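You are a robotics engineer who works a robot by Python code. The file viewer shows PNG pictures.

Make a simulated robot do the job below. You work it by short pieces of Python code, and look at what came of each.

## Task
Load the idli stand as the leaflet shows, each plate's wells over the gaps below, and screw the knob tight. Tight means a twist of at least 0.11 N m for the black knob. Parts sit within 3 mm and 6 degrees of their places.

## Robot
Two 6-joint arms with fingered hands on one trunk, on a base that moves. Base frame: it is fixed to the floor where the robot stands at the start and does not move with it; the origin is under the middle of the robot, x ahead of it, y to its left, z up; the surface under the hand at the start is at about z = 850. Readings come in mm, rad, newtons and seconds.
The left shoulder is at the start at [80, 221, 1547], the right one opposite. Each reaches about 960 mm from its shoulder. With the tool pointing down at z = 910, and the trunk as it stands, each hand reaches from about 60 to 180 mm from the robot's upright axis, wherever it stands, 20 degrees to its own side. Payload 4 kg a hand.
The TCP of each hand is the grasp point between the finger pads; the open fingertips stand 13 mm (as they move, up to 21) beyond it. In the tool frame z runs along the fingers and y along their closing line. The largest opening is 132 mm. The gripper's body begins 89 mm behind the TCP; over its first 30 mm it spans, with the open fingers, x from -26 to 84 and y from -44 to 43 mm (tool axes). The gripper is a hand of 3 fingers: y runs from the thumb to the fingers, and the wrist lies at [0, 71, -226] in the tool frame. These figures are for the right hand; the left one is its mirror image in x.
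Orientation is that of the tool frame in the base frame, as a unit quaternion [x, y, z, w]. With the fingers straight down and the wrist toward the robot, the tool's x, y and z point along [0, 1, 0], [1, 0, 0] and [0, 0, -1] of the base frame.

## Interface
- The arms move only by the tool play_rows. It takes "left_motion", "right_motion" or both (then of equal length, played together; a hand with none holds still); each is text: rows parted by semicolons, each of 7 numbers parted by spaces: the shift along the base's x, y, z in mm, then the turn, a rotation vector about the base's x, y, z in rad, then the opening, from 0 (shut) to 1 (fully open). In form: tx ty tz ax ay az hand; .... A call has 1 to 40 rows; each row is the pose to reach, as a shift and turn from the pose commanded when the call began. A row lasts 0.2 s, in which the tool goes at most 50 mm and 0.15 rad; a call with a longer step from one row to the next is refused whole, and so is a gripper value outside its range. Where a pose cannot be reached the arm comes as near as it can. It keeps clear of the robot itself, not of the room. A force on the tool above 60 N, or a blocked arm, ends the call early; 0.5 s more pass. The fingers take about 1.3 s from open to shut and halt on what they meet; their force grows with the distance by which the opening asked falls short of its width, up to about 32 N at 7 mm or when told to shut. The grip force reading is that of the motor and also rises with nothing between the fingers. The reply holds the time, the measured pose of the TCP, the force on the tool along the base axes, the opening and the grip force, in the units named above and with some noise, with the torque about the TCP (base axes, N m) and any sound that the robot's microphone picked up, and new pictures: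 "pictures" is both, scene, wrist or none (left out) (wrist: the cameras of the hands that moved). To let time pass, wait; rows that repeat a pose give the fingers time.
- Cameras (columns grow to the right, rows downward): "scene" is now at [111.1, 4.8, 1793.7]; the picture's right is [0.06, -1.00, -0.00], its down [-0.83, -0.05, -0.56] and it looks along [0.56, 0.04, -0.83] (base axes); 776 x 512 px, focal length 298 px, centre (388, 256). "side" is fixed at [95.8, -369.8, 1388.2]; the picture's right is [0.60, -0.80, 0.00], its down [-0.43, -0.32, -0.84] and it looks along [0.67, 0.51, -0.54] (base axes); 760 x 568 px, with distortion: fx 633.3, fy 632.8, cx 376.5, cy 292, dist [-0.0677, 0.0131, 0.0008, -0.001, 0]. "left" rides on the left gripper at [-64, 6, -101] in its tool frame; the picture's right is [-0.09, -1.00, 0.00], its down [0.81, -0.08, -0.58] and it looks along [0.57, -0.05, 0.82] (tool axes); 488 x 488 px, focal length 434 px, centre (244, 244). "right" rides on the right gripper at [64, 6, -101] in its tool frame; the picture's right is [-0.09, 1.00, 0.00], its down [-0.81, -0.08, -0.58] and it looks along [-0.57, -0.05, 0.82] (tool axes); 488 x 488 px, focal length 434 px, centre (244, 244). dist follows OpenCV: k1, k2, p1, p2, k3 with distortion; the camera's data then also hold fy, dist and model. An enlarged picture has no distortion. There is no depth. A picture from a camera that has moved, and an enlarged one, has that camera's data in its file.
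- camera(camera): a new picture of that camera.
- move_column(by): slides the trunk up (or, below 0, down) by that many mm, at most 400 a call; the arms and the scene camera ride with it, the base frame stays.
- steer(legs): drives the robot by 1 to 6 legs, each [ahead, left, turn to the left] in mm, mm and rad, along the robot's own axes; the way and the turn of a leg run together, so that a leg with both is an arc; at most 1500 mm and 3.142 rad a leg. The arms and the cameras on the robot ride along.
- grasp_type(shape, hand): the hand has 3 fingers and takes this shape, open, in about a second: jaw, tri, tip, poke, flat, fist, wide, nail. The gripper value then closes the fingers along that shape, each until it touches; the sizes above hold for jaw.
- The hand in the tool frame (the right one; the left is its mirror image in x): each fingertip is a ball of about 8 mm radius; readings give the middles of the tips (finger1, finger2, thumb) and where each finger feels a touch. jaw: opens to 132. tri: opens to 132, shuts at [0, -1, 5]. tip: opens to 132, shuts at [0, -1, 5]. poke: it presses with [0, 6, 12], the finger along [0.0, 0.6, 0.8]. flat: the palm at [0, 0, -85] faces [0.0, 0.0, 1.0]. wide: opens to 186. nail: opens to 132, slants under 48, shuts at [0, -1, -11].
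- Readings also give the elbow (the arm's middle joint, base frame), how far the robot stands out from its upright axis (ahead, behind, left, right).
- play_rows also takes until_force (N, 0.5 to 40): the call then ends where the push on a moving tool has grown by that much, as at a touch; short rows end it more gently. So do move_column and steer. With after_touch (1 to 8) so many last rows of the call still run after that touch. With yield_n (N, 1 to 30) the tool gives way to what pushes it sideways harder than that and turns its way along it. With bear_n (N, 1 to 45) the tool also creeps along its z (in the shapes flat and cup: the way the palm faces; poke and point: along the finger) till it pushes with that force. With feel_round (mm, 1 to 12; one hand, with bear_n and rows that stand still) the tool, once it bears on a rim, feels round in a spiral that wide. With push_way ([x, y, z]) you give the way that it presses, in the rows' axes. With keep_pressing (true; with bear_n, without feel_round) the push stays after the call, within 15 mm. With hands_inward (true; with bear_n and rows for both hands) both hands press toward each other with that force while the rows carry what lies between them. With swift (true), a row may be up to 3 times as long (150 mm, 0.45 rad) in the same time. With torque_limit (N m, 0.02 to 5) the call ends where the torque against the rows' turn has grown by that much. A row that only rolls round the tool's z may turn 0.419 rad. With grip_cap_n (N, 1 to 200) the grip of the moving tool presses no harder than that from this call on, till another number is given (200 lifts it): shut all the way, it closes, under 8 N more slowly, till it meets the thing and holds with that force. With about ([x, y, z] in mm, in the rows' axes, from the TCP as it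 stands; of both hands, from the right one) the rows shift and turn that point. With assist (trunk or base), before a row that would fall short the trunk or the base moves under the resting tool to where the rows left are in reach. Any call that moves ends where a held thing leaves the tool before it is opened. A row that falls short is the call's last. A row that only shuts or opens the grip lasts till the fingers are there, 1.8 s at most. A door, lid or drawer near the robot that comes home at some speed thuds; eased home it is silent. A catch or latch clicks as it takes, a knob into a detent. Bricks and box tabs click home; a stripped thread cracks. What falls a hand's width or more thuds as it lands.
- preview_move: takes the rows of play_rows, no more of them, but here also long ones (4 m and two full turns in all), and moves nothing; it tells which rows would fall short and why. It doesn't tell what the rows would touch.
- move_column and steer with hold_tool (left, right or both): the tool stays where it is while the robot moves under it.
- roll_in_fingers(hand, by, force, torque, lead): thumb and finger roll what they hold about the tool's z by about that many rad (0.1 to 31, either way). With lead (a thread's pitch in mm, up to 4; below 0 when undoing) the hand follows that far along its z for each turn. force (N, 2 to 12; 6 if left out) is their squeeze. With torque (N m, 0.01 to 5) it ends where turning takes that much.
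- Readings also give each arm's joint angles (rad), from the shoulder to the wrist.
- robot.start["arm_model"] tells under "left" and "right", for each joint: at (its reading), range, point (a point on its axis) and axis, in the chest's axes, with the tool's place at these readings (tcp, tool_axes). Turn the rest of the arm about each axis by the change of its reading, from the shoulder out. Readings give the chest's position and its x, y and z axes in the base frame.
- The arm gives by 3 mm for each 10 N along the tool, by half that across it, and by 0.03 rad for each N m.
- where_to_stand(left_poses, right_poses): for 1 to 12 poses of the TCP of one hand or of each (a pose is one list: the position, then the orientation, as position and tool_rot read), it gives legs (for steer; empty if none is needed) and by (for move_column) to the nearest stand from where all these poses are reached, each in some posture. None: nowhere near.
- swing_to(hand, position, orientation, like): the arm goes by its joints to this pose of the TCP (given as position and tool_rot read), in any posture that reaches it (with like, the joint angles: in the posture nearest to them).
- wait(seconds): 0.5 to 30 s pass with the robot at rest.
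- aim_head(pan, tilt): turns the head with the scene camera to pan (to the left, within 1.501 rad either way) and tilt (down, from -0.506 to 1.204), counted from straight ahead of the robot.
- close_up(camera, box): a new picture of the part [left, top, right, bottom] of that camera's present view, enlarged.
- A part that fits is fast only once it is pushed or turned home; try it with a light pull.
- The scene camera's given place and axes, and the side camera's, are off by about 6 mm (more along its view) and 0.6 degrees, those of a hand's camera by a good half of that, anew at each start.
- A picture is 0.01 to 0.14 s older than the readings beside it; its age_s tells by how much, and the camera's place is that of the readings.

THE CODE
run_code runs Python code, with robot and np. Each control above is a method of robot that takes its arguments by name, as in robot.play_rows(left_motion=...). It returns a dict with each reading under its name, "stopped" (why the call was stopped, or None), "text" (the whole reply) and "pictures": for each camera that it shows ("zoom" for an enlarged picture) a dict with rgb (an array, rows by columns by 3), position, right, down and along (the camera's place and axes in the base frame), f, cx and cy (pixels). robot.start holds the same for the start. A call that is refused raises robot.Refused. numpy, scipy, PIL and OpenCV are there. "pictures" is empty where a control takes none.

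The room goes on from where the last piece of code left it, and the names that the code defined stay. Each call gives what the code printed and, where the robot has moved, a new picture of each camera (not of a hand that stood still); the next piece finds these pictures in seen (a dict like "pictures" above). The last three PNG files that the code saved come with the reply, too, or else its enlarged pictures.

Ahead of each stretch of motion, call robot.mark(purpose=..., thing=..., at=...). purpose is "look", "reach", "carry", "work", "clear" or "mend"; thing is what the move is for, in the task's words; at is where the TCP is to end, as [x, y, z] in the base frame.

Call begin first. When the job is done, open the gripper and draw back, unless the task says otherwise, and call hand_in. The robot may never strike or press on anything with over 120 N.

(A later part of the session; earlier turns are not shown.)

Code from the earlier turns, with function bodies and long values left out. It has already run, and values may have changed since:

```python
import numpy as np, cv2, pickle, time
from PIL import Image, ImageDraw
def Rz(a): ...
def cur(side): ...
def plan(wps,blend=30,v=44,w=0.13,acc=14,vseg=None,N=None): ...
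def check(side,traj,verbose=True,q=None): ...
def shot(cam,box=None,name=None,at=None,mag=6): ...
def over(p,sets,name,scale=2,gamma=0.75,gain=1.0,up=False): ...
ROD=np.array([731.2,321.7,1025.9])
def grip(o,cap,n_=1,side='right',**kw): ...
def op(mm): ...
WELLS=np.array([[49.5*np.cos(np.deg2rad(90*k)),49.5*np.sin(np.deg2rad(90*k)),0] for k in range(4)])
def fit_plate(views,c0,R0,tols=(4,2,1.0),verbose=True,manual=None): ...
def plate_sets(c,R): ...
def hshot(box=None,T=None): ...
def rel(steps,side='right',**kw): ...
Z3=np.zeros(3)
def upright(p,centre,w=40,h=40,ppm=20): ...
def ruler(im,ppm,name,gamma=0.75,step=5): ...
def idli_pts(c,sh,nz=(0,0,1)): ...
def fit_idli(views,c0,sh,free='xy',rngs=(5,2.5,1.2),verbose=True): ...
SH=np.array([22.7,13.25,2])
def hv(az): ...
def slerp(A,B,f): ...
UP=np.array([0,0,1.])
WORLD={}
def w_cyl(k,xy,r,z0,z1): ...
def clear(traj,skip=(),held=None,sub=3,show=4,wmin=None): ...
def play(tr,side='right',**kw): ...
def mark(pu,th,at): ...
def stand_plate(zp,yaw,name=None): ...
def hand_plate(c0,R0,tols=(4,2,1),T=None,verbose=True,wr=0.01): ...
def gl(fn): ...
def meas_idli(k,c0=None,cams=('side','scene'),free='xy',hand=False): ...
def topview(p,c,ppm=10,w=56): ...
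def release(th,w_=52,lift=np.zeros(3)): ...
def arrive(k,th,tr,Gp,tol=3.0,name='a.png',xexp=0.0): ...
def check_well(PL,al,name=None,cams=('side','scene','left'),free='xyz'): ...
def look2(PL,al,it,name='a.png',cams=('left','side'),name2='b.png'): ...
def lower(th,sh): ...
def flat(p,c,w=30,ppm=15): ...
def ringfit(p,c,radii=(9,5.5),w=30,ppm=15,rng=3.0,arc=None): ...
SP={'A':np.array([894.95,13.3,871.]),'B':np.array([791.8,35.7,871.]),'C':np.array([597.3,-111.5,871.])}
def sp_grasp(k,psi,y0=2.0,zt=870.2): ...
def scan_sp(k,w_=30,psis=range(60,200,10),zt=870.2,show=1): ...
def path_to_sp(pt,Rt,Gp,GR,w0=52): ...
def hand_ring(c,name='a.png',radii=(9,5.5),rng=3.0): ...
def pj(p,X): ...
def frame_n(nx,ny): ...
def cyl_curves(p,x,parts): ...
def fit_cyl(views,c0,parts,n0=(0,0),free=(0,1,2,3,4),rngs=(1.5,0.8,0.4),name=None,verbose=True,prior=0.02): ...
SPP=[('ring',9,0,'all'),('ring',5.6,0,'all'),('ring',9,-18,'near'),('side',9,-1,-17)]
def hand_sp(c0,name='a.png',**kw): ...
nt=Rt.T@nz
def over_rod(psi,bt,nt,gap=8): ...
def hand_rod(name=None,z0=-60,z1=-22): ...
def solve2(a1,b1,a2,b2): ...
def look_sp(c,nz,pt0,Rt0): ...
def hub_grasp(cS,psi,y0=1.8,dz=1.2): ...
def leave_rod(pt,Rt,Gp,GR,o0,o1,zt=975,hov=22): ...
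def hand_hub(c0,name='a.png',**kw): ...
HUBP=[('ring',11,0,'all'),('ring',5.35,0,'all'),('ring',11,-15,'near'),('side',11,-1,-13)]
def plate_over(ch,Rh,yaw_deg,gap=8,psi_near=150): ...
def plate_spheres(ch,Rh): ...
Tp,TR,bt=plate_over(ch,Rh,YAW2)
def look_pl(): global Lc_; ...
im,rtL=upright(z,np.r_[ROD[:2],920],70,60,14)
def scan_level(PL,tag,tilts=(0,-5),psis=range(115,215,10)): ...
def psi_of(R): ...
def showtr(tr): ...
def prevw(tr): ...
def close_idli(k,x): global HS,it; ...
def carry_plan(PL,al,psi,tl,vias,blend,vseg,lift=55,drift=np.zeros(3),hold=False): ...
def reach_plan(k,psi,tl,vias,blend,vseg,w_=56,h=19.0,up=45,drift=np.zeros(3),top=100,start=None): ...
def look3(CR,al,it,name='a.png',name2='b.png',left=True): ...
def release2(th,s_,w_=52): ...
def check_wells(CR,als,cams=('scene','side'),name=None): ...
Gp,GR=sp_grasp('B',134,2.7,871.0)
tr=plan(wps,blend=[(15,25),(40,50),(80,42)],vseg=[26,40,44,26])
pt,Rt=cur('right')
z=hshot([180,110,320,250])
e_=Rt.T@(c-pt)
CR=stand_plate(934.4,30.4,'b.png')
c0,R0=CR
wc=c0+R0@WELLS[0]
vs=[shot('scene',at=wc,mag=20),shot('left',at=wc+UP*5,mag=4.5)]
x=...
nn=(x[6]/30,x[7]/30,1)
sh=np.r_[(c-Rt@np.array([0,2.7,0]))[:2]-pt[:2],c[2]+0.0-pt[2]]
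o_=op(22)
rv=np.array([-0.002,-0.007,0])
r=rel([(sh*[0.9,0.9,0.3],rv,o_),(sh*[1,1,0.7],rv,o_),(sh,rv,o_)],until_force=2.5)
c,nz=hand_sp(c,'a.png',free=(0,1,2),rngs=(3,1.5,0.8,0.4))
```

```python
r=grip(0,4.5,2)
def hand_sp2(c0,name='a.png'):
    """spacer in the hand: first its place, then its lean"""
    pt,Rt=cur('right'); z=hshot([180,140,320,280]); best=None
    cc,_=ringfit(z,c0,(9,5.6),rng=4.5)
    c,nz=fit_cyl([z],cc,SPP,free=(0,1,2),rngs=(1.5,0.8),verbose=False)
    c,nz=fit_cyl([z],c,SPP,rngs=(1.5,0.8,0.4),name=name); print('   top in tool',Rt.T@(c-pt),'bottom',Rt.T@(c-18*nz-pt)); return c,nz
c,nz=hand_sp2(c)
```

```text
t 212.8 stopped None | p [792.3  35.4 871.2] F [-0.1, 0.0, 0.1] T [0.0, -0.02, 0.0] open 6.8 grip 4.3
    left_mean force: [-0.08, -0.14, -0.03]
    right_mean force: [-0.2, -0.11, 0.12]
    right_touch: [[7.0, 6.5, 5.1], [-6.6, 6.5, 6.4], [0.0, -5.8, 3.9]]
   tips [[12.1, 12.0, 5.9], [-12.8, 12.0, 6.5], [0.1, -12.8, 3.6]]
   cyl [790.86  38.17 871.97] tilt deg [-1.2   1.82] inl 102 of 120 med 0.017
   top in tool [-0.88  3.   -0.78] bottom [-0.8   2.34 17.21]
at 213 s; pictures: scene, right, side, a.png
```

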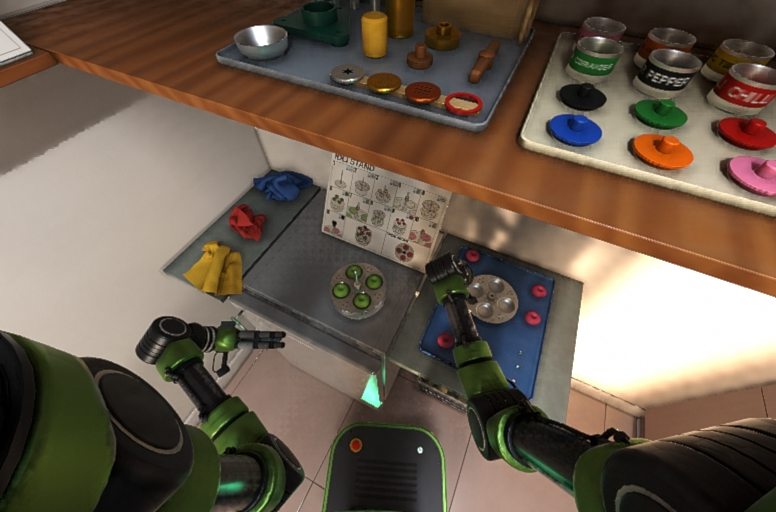

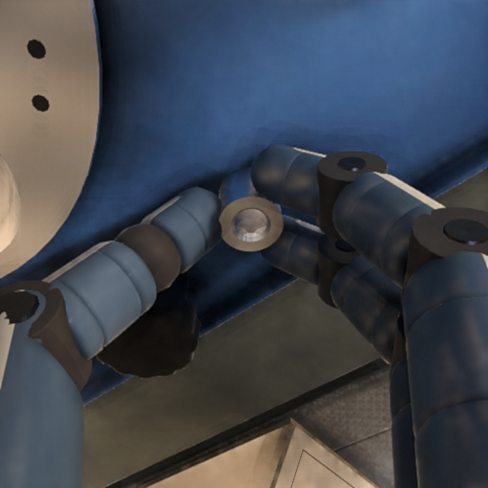

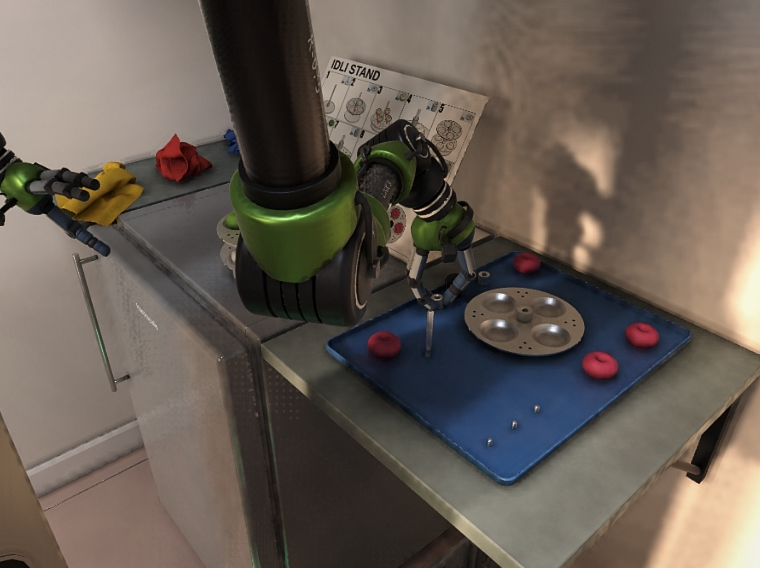

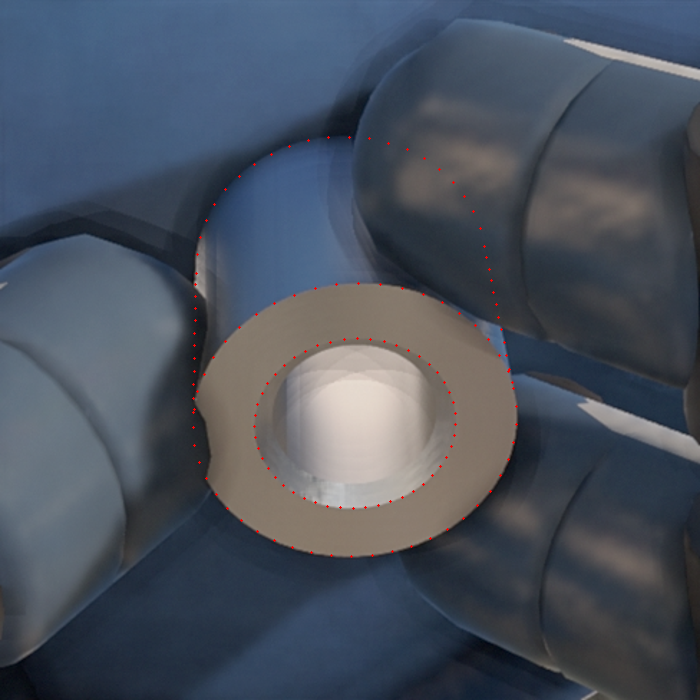

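```python
WORLD.pop('spB',None)
def sp_carry(c,nz,psi=147,az=282,lift=60):
    global bt,nt
    pt,Rt=cur('right'); bt=Rt.T@(c-18*nz-pt); nt=Rt.T@nz
    Tp,TR=over_rod(psi,bt,nt,gap=7); HS=np.array([np.r_[bt+nt*9,11]])
    wps=[(pt,Rt,0),(pt+UP*lift,Rt,0),(Tp+hv(az)*120+UP*9,TR,0),(Tp+hv(az)*25+UP*9,TR,0),(Tp,TR,0)]
    tr=plan(wps,blend=[(30,60),(70,50),14],vseg=[30,44,38,16]); clear(tr[2:],skip=('floor',),held=HS); clear(tr[:3],skip=('floor',),held=HS); check('right',tr)
    return tr,Tp
def sp_look():
    global bt,nt
    pt,Rt=cur('right'); c,nz=hand_sp2(pt+Rt@(bt+18*nt)); bt=Rt.T@(c-18*nz-pt); nt=Rt.T@nz; rc,lat=hand_rod(); bot=c-18*nz
    print('   hand lat',lat,'rod - bottom %.2f'%((rc-bot)@lat),' by reading',ROD-bot)
    z=shot('left',at=ROD,mag=6); im,rtL=upright(z,ROD+UP*5,50,44); ruler(im,20,'b.png'); return c,nz,lat,(rc-bot)@lat
tr,Tp=sp_carry(c,nz)
mark('carry','spacer',np.r_[Tp[:2],967])
r=play(tr); print(r['right_fingertips'])
c,nz,lat,e_=sp_look()
ch,Rh=hand_plate(*CR,wr=1.0); wc=ch+Rh@WELLS[0]; zz=hshot([100,0,300,200]); x=fit_idli([zz],wc+[1.3,-0.9,2.6],SH,'xy'); print(x[:3]-wc); over(zz,plate_sets(ch,Rh)+[idli_pts(x[:3],SH)[::3]],'c.png',1.6)
```

```text
clear: rod-held 4.9 @11.0; knob-thnail 34.1 @0.0; rim-held 47.9 @0.0; knobneck-thnail 48.3 @0.0
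   clear: knob-th 8.8 @0.0; rim-f2nail 9.0 @0.0; knobneck-thtip 19.9 @0.0; stackB-th 23.8 @0.0
right 14 rows; max err 0.0 min margin 0.19 max dq 0.07 min elbow 1.38 end q [-0.74  0.56  0.    1.38 -0.68 -1.8  -1.86]
right 14 rows; max err 0.0 min margin 0.19 max dq 0.07 min elbow 1.38 end q [-0.74  0.56  0.    1.38 -0.68 -1.8  -1.86]
t 216.2 stopped None | p [ 734.4  317.4 1050.4] F [1.1, -0.1, -0.6] T [0.03, 0.04, 0.0] open 6.3 grip 4.8
    right_touch: [[7.2, 7.0, 5.2], [-7.0, 6.3, 5.6], [0.6, -6.1, 3.9]]
   off [ 1.19 -1.95  0.39] [-0.01 -4.03 -0.5 ]
[[12.1, 12.0, 5.9], [-12.3, 12.6, 4.8], [0.1, -12.8, 3.6]]
   cyl [ 732.58  319.47 1051.13] tilt deg [ 0.26 -1.02] inl 116 of 125 med 0.016
   top in tool [-0.75  2.68 -0.64] bottom [-0.86  2.33 17.36]
   hand lat [-0.85  0.53  0.  ] rod - bottom 2.64  by reading [-1.3   1.91 -7.23]
plate c [731.2  323.59 934.22] normal(deg) [-0.05  0.06] wells at 30.1 n [3, 3, 0, 0, 0] rms 0.01
idli [776.   343.63 936.83]   inl 25 of 72 med 0.24
[ 1.3  -5.22  2.6 ]
at 216 s; pictures: scene, right, side, a.png, b.png, c.png
```

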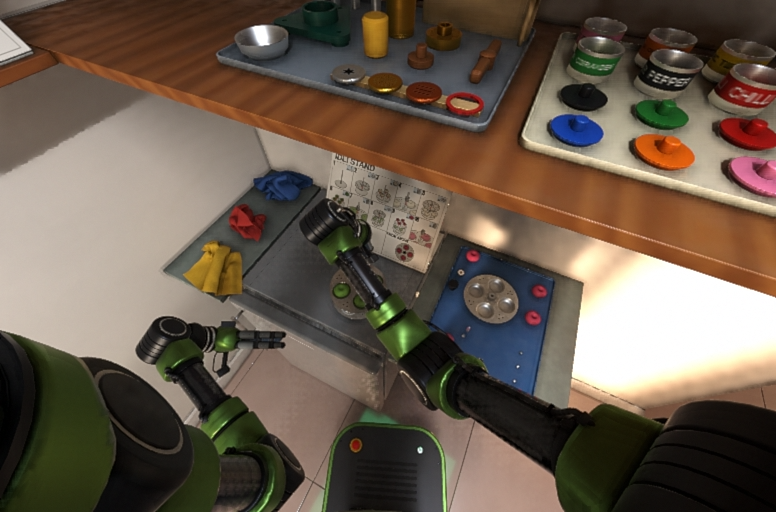

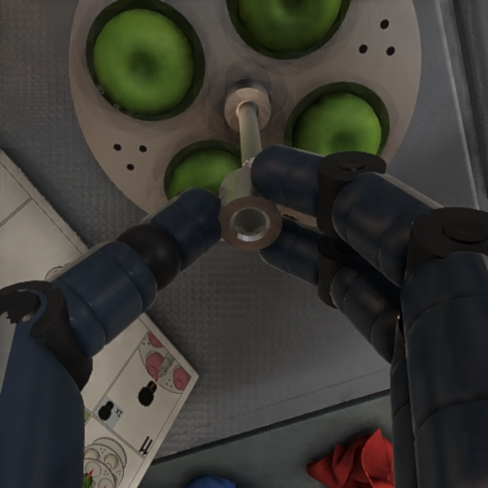

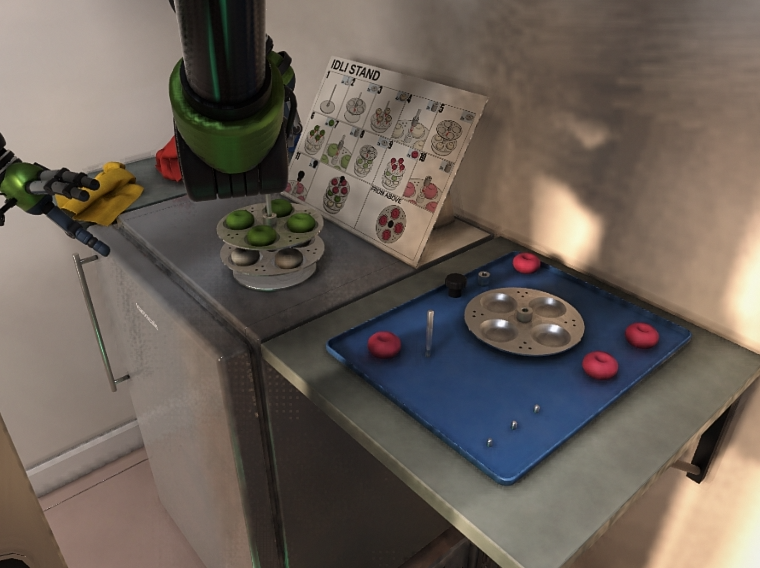

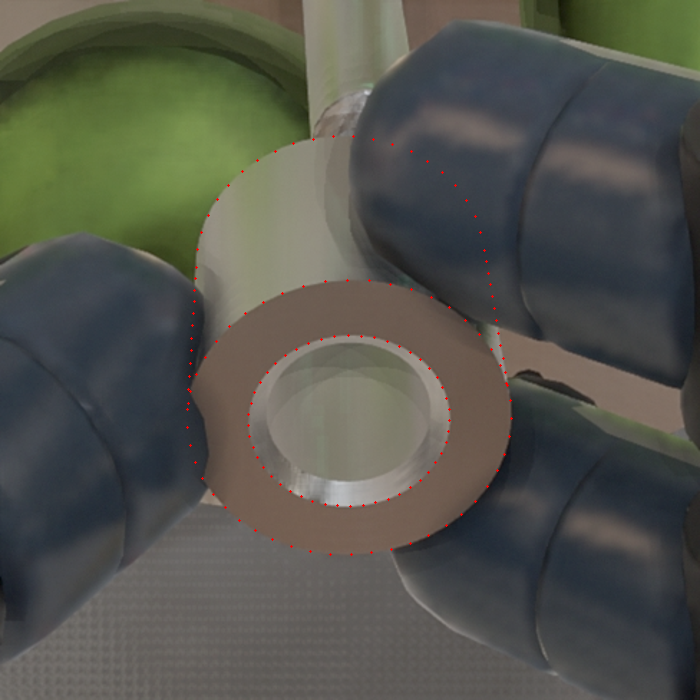

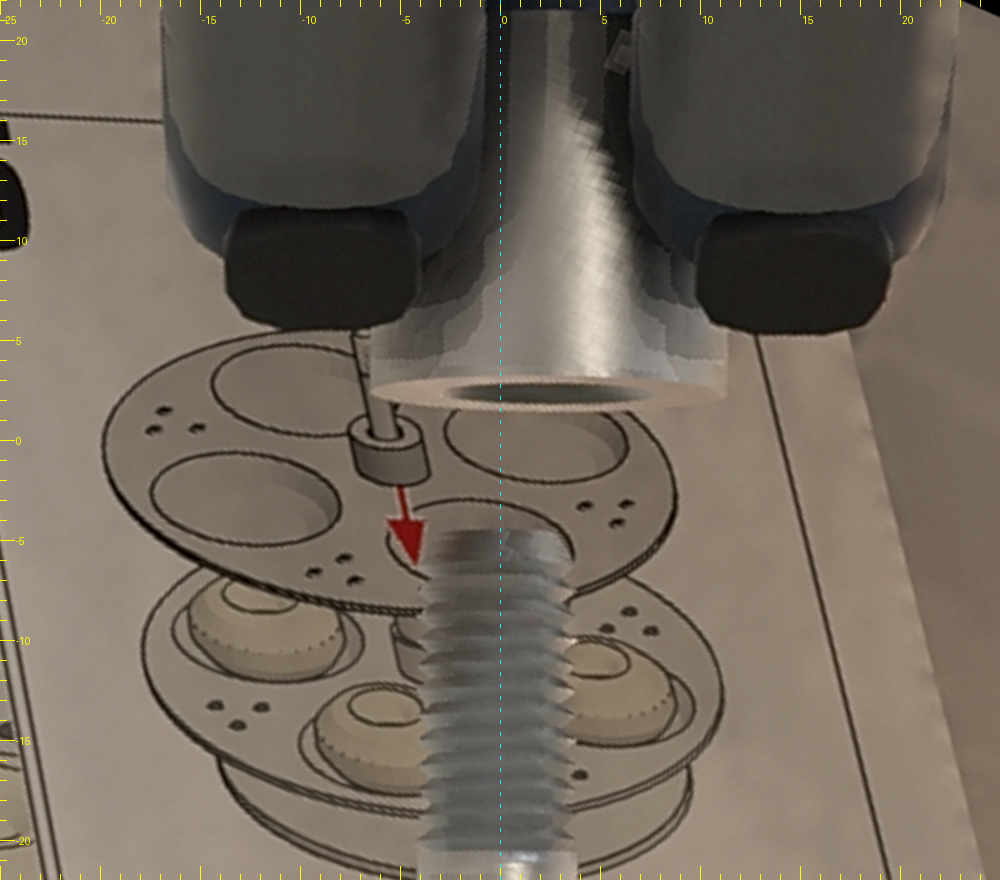

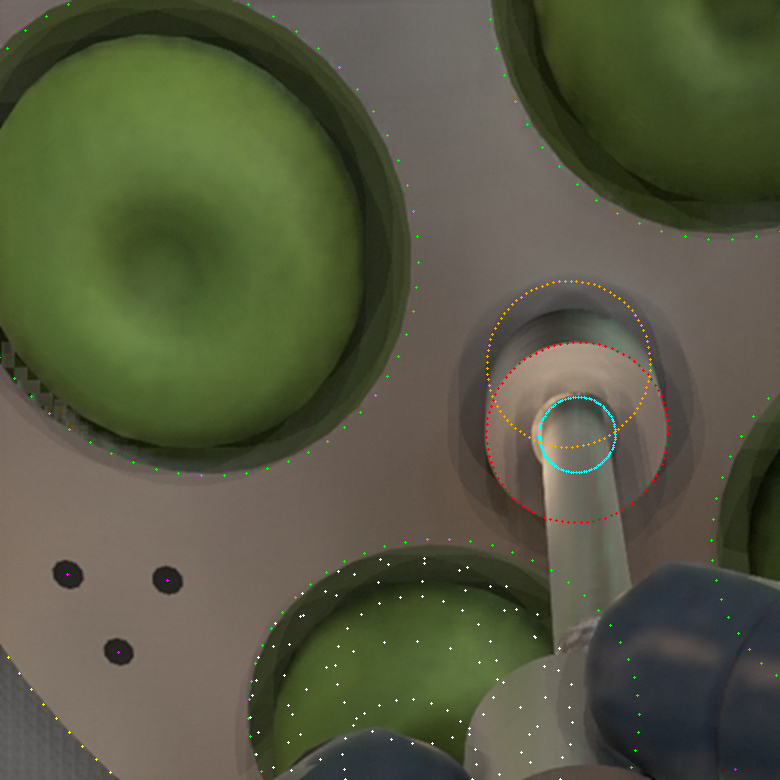

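```python
s_=solve2(lat,e_,rtL,-2.55)*0.85+UP*-3.0; print(s_)
r=rel([(s_*[1,1,0.5],Z3,0),(s_,Z3,0)])
c,nz,lat,e_=sp_look()
```

```text
[-0.7  3.1 -3. ]
t 216.9 stopped None | p [ 734.5  320.7 1047.9] F [0.0, 0.1, 0.0] T [0.0, -0.02, -0.01] open 6.3 grip 4.1
    right_touch: [[7.0, 7.2, 4.8], [-6.7, 7.0, 4.6], [0.6, -5.9, 4.2]]
   cyl [ 732.67  322.76 1048.66] tilt deg [ 0.31 -0.98] inl 112 of 121 med 0.015
   top in tool [-0.73  2.68 -0.67] bottom [-0.82  2.34 17.33]
   hand lat [-0.83  0.56  0.  ] rod - bottom -0.16  by reading [-1.37 -1.36 -4.76]
at 217 s; pictures: scene, right, side, a.png, b.png
```

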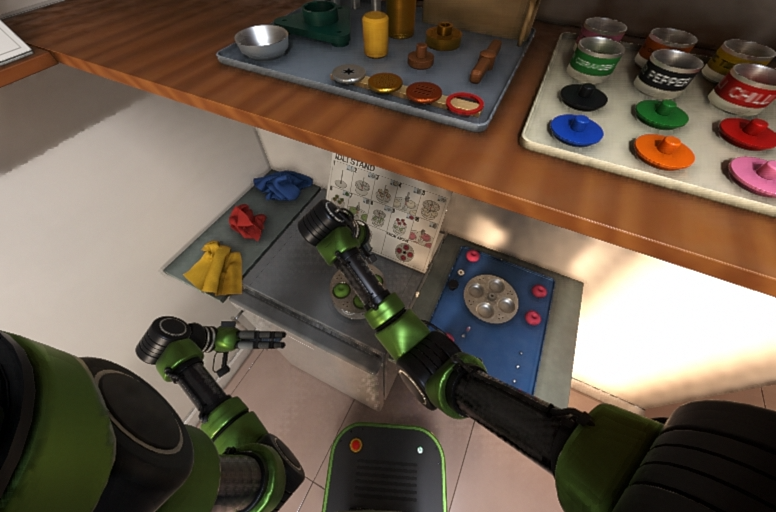

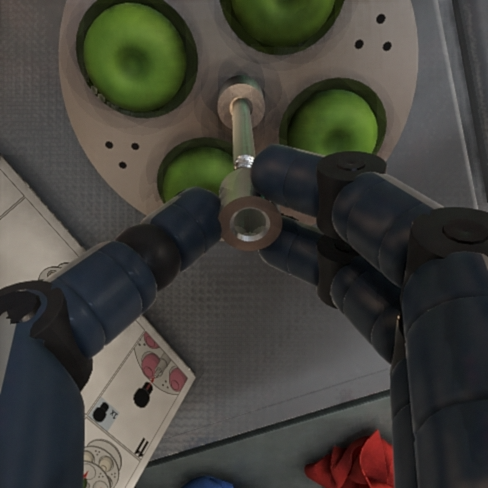

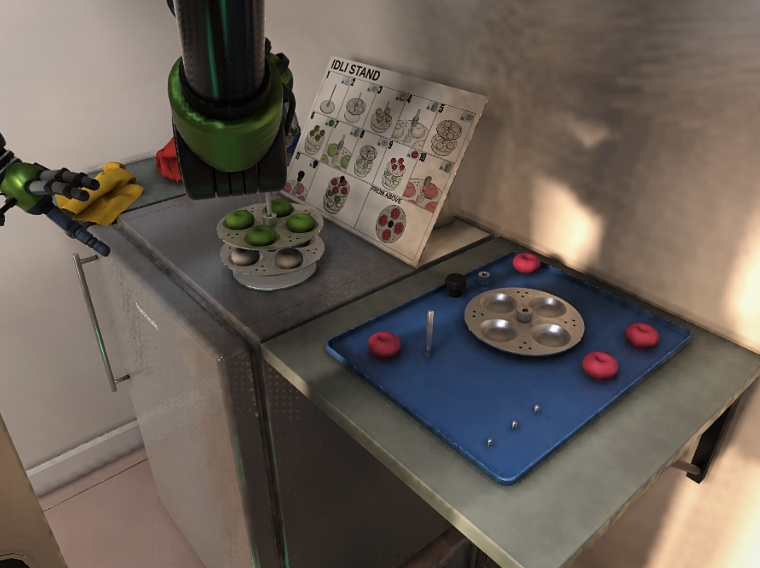

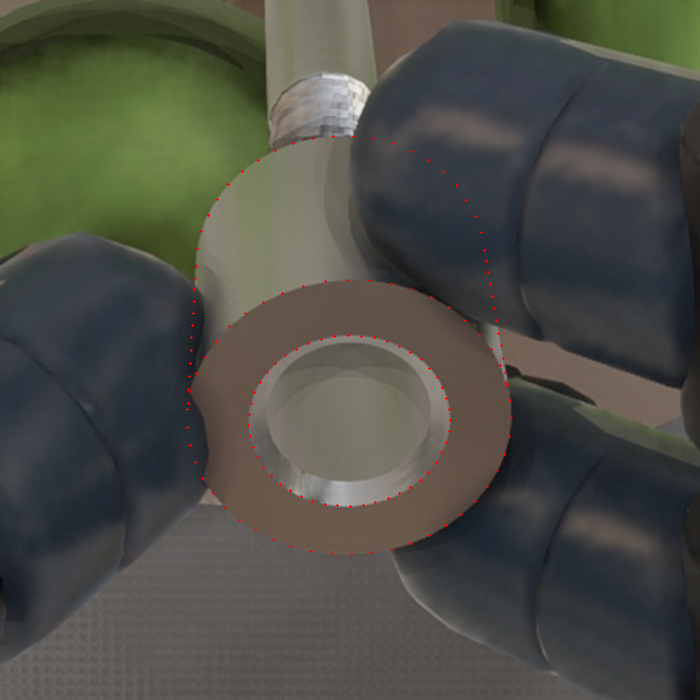

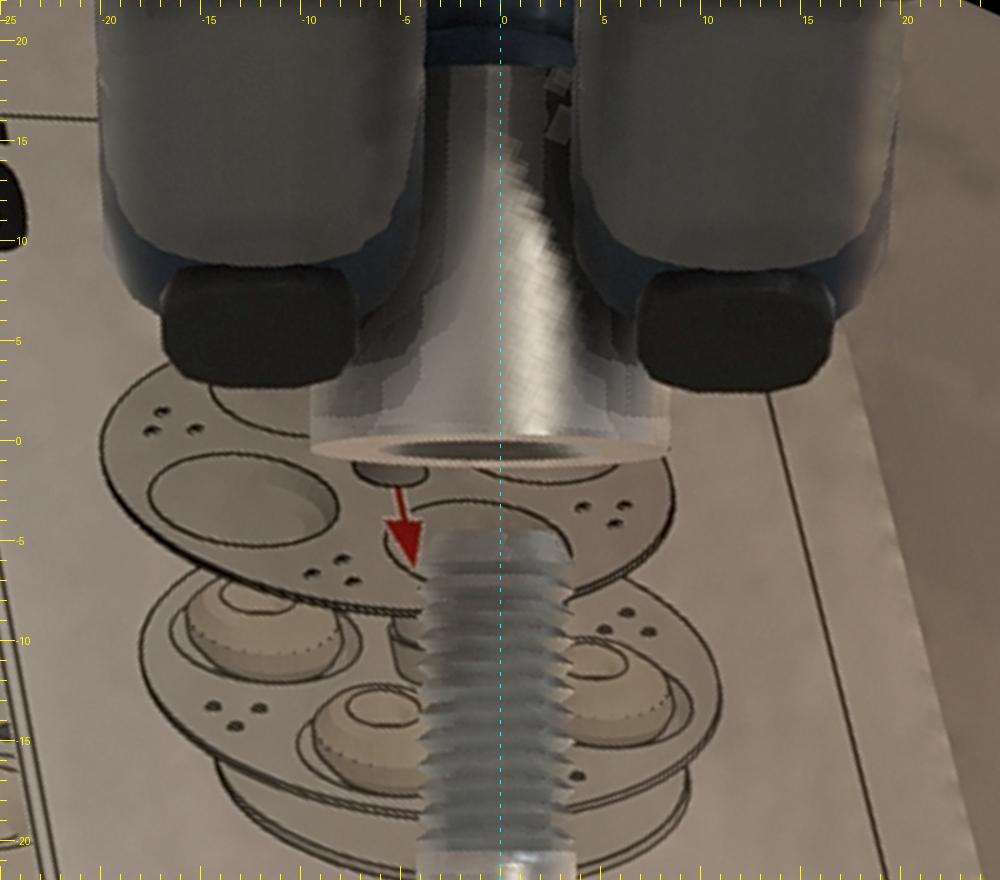

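```python
dz=-81.0
zs=np.r_[-3,-6,-10,np.linspace(-15,dz+5,8),dz+2,dz,dz-1.5,dz-3]
r=rel([(np.array([0,-0.25,z_]),Z3,0) for z_ in zs],until_force=2.5)
z=shot('left',at=np.r_[ROD[:2],955],mag=5); im,rtL=upright(z,np.r_[ROD[:2],955],60,50,14); ruler(im,14,'b.png')
c0=np.array([824.4,-90.6,866.6]); vs=[shot('scene',at=c0,mag=6),shot('side',at=c0,mag=4.5)]
cS,RS=fit_plate(vs,c0,Rz(np.deg2rad(72.4)),tols=(5,2,1))
over(vs[1],plate_sets(cS,RS),'a.png',1.3)
```

```text
t 221.7 stopped stopped in row 15 (right hand): the force on the tool changed by as much as was asked; the commanded pose now lies on the row's line, as far along as the tool got | p [734.  320.9 967. ] F [-0.5, 0.2, 0.5] T [0.02, 0.02, 0.01] open 6.4 grip 3.8
    right_touch: [[7.3, 6.5, 5.3], [-7.1, 7.1, 5.1], [0.3, -5.1, 3.8]]
plate c [824.9  -90.37 866.39] normal(deg) [-0.01  0.04] wells at 72.3 n [12, 12] rms 0.05
at 222 s; pictures: scene, right, side, b.png, a.png
```

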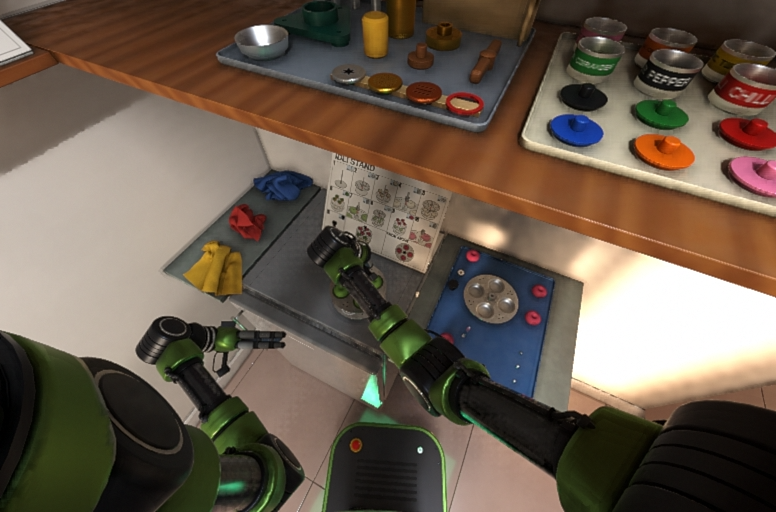

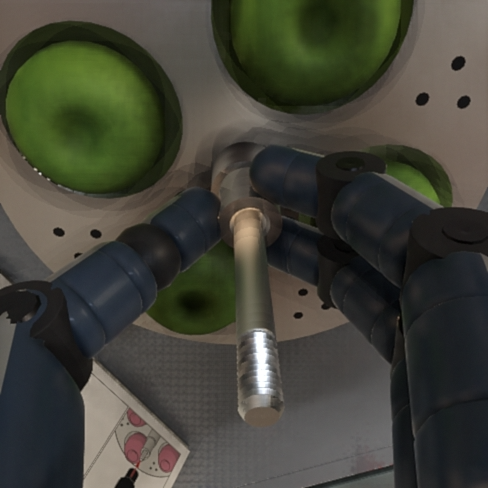

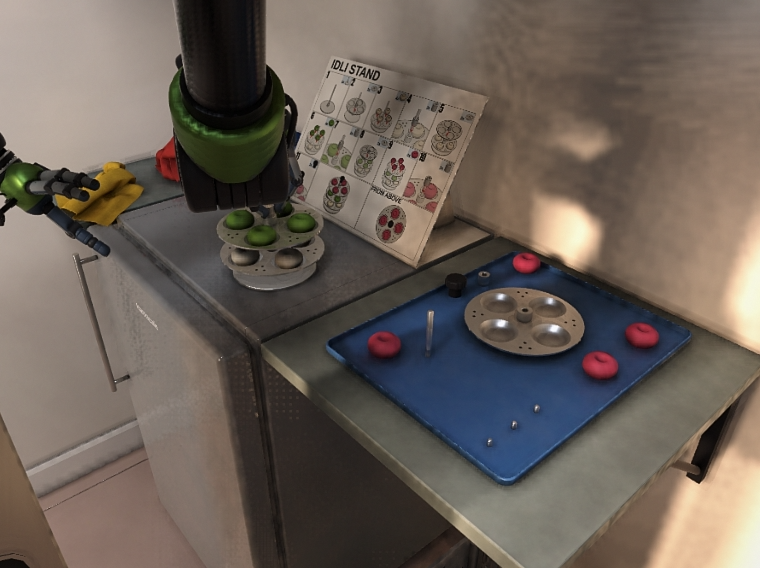

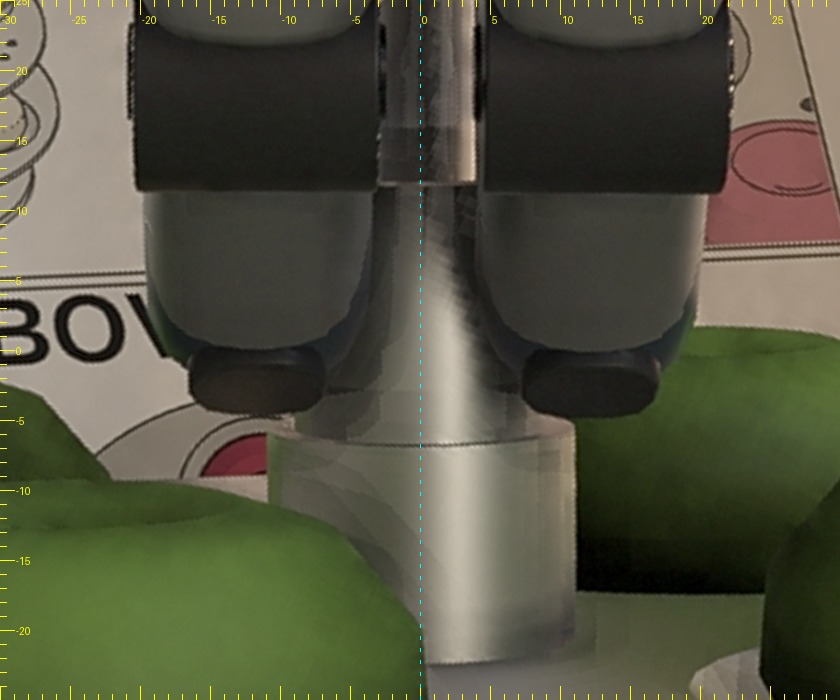

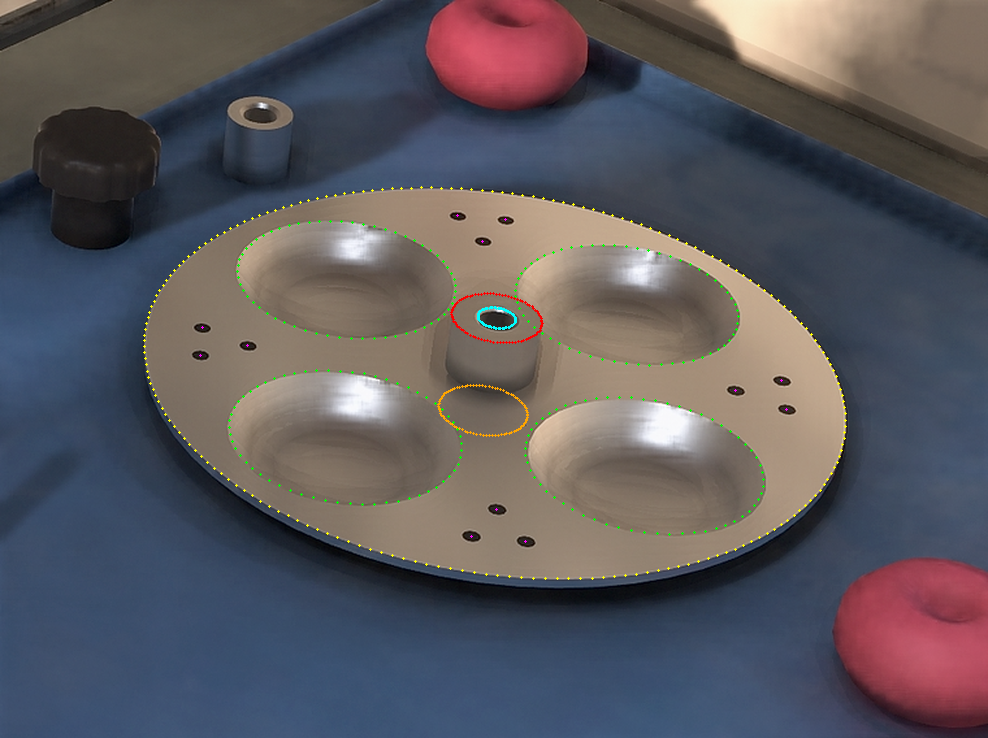

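```python
w_cyl('S2',ROD[:2],9,949,967.3)
r=release('spacer',27,UP*1.0)
pt,Rt=cur('right'); Gp,GR=hub_grasp(cS,144); ax=Rt[:,0]*[1,1,0]
wps=[(pt,Rt,op(27)),(pt+UP*20+ax*5,Rt,op(30)),(pt+UP*28+ax*52,Rt,op(30)),(np.r_[(pt+ax*58+hv(280)*90)[:2],995],slerp(Rt,GR,0.25),op(30)),(Gp+UP*75+hv(105)*20,GR,op(30)),(Gp+UP*21,GR,op(30))]
tr=plan(wps,blend=[10,(20,30),50,(80,38)],vseg=[20,30,44,44,24]); showtr(tr)
clear([(pt,Rt,op(27))]+tr,skip=('floor',),show=6); check('right',tr); prevw(tr)
```

```text
t 222.5 stopped None | p [732.5 322.5 966.9] F [0.5, 0.3, 0.4] T [-0.05, -0.01, 0.04] open 14.2 grip 0.1
[731.32 320.68 975.59] 147 28
[726.07 312.61 987.8 ] 147 30
[713.39 292.9  992.02] 147 30
[707.03 263.99 994.68] 147 30
[711.54 224.05 994.88] 147 30
[720.88 181.24 992.96] 146 30
[734.94 139.95 988.42] 146 30
[751.32  99.66 982.56] 145 30
[767.71  59.36 976.7 ] 145 30
[784.1   19.07 970.85] 145 30
[799.2  -18.15 964.76] 144 30
[809.17 -43.12 957.56] 144 30
[817.03 -63.35 947.55] 144 30
[823.07 -79.96 931.65] 144 30
[825.55 -88.42 911.99] 144 30
[826.36 -91.43 903.59] 144 30
   clear: S2-thtip 5.1 @0.0; I2b-f2nail 6.6 @0.0; P2hub-thtip 8.6 @0.0; I2a-thnail 9.2 @0.0; rod-thtip 10.1 @0.0; stackBhub-f1tip 13.3 @16.0
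right 16 rows; max err 0.0 min margin 0.26 max dq 0.12 min elbow 1.23 end q [ 0.08  0.15  0.    1.54 -0.48 -1.17 -2.35]
every row is in reach
at 223 s; pictures: scene, right, side
```

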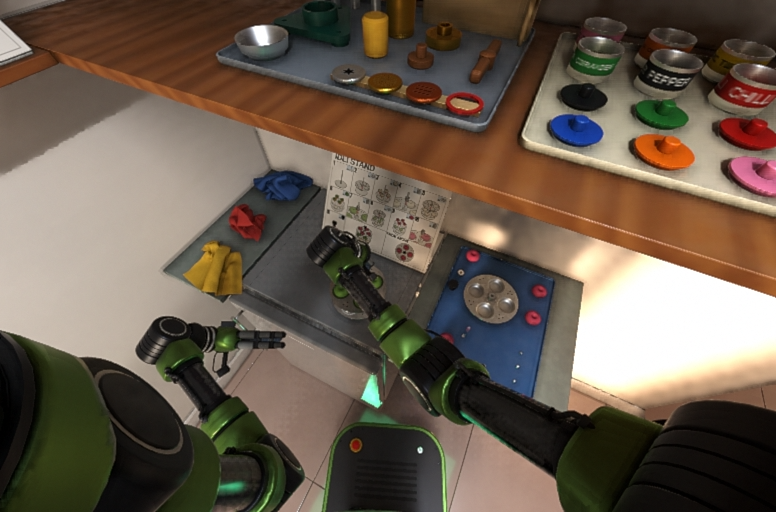

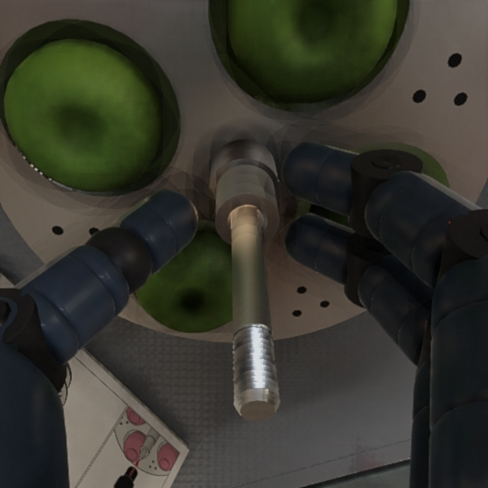

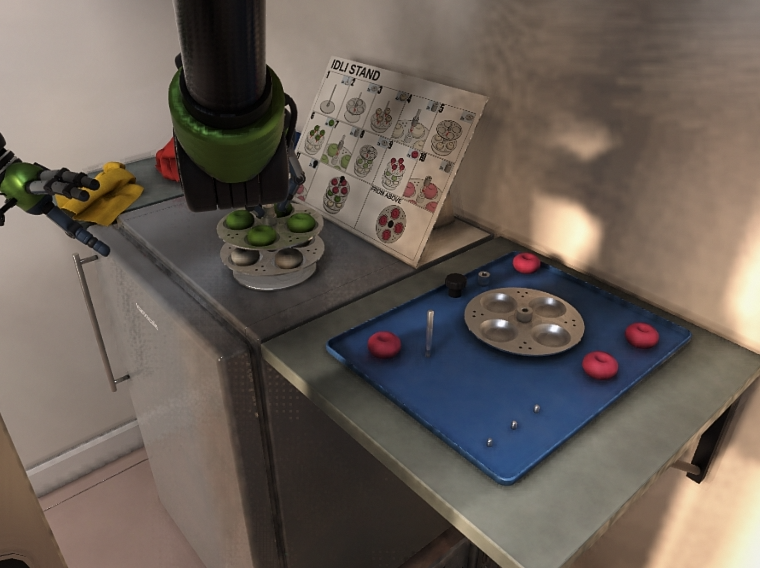

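```python
mark('reach','plate',Gp)
r=play(tr)
pt,Rt=cur('right')
z=hshot([175,105,315,245]); cc,_=ringfit(z,cS+UP*15,(11,5.35),w=36,rng=4.5); c,nz=fit_cyl([z],cc,HUBP,free=(0,1,2),rngs=(1.5,0.8,0.4),name='a.png'); e_=Rt.T@(c-pt); print('hub top in tool',e_)
CR=stand_plate(934.4,30.4,'b.png')
check_wells(CR,(30,120,210,300))
```

```text
right 16 rows; max err 0.0 min margin 0.26 max dq 0.12 min elbow 1.23 end q [ 0.08  0.15  0.    1.54 -0.48 -1.17 -2.35]
t 226.3 stopped None | p [827.5 -94.3 903.6] F [-1.0, 0.0, 1.0] T [0.02, 0.02, -0.03] open 31.1 grip 0.0
   off [ 1.14 -2.87  0.01] [-2.69  0.87  0.02]
   cyl [824.96 -89.85 881.43] tilt deg [0. 0.] inl 112 of 138 med 0.031
hub top in tool [-2.16  4.69 22.16]
plate c [730.99 321.77 934.39] normal(deg) [-0.07  0.07] wells at 30.3 n [12, 5] rms 0.16
  well 30: off [ 4.81  0.93 -3.75] tilt [5.1  6.08]
  well 120: off [ 0.48 -0.12  0.22] tilt [-0.26  0.23]
  well 210: off [ 0.09 -0.01 -0.02] tilt [-0.75  0.43]
  well 300: off [-1.11 -1.45  2.78] tilt [-8.54 11.42]
at 226 s; pictures: scene, right, side, a.png, b.png
```

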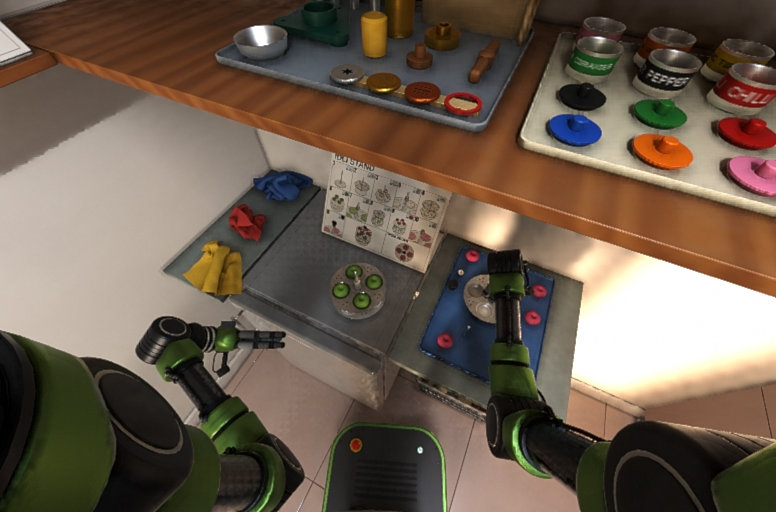

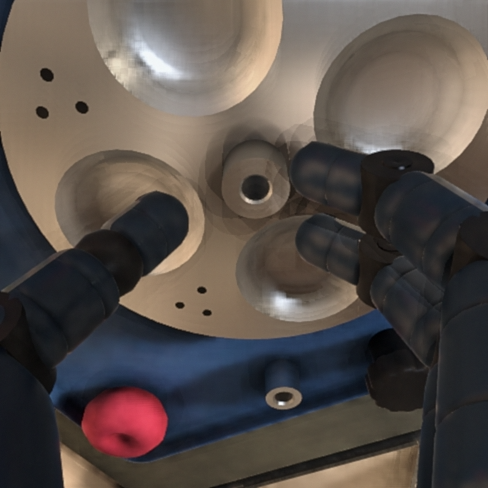

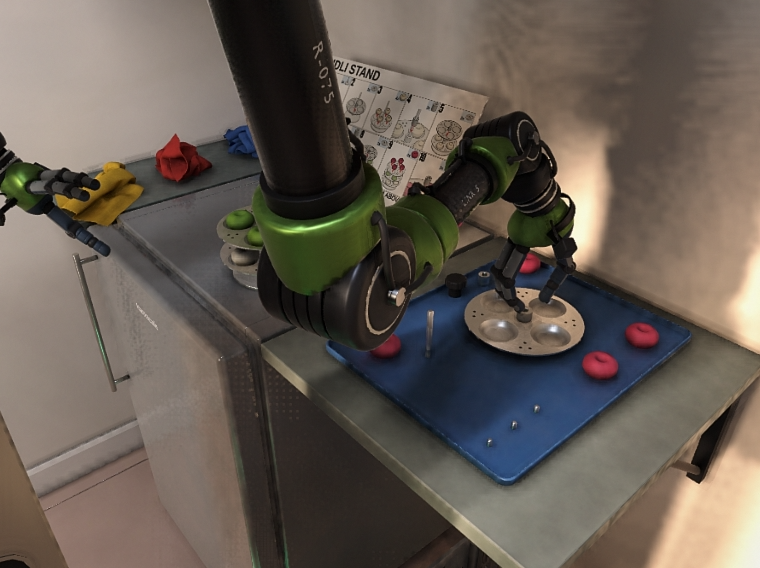

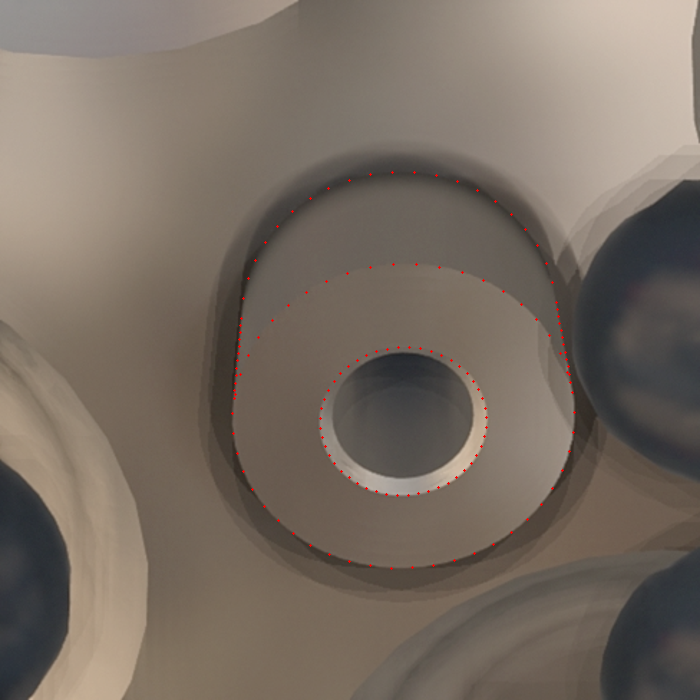

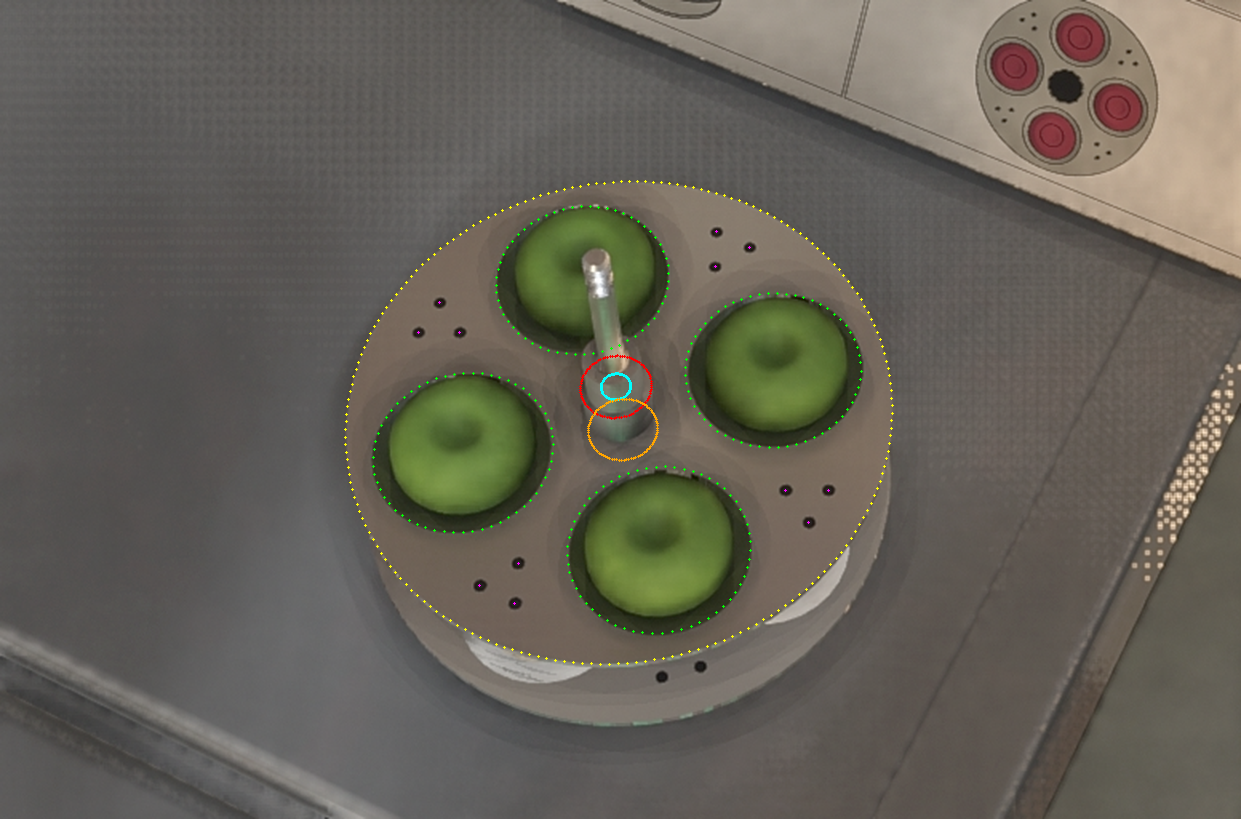

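```python
sh=Rt@((e_-np.array([0,1.8,1.2]))*[0.8,0.8,1]); o_=op(30)
r=rel([(sh*[0.9,0.9,0.3],Z3,o_),(sh*[1,1,0.7],Z3,o_),(sh,Z3,o_)],until_force=2)
c,nz,e_=hand_hub(c,'a.png',free=(0,1,2),rngs=(3,1.5,0.8,0.4))
```

```text
t 227.7 stopped None | p [825.3 -90.6 883.4] F [0.5, 0.3, 0.3] T [0.06, 0.03, -0.02] open 31.1 grip 0.0
   cyl [824.13 -89.03 881.94] tilt deg [0. 0.] inl 106 of 136 med 0.031
   hub top in tool [-0.59  1.87  1.46]
at 228 s; pictures: scene, right, side, a.png
```

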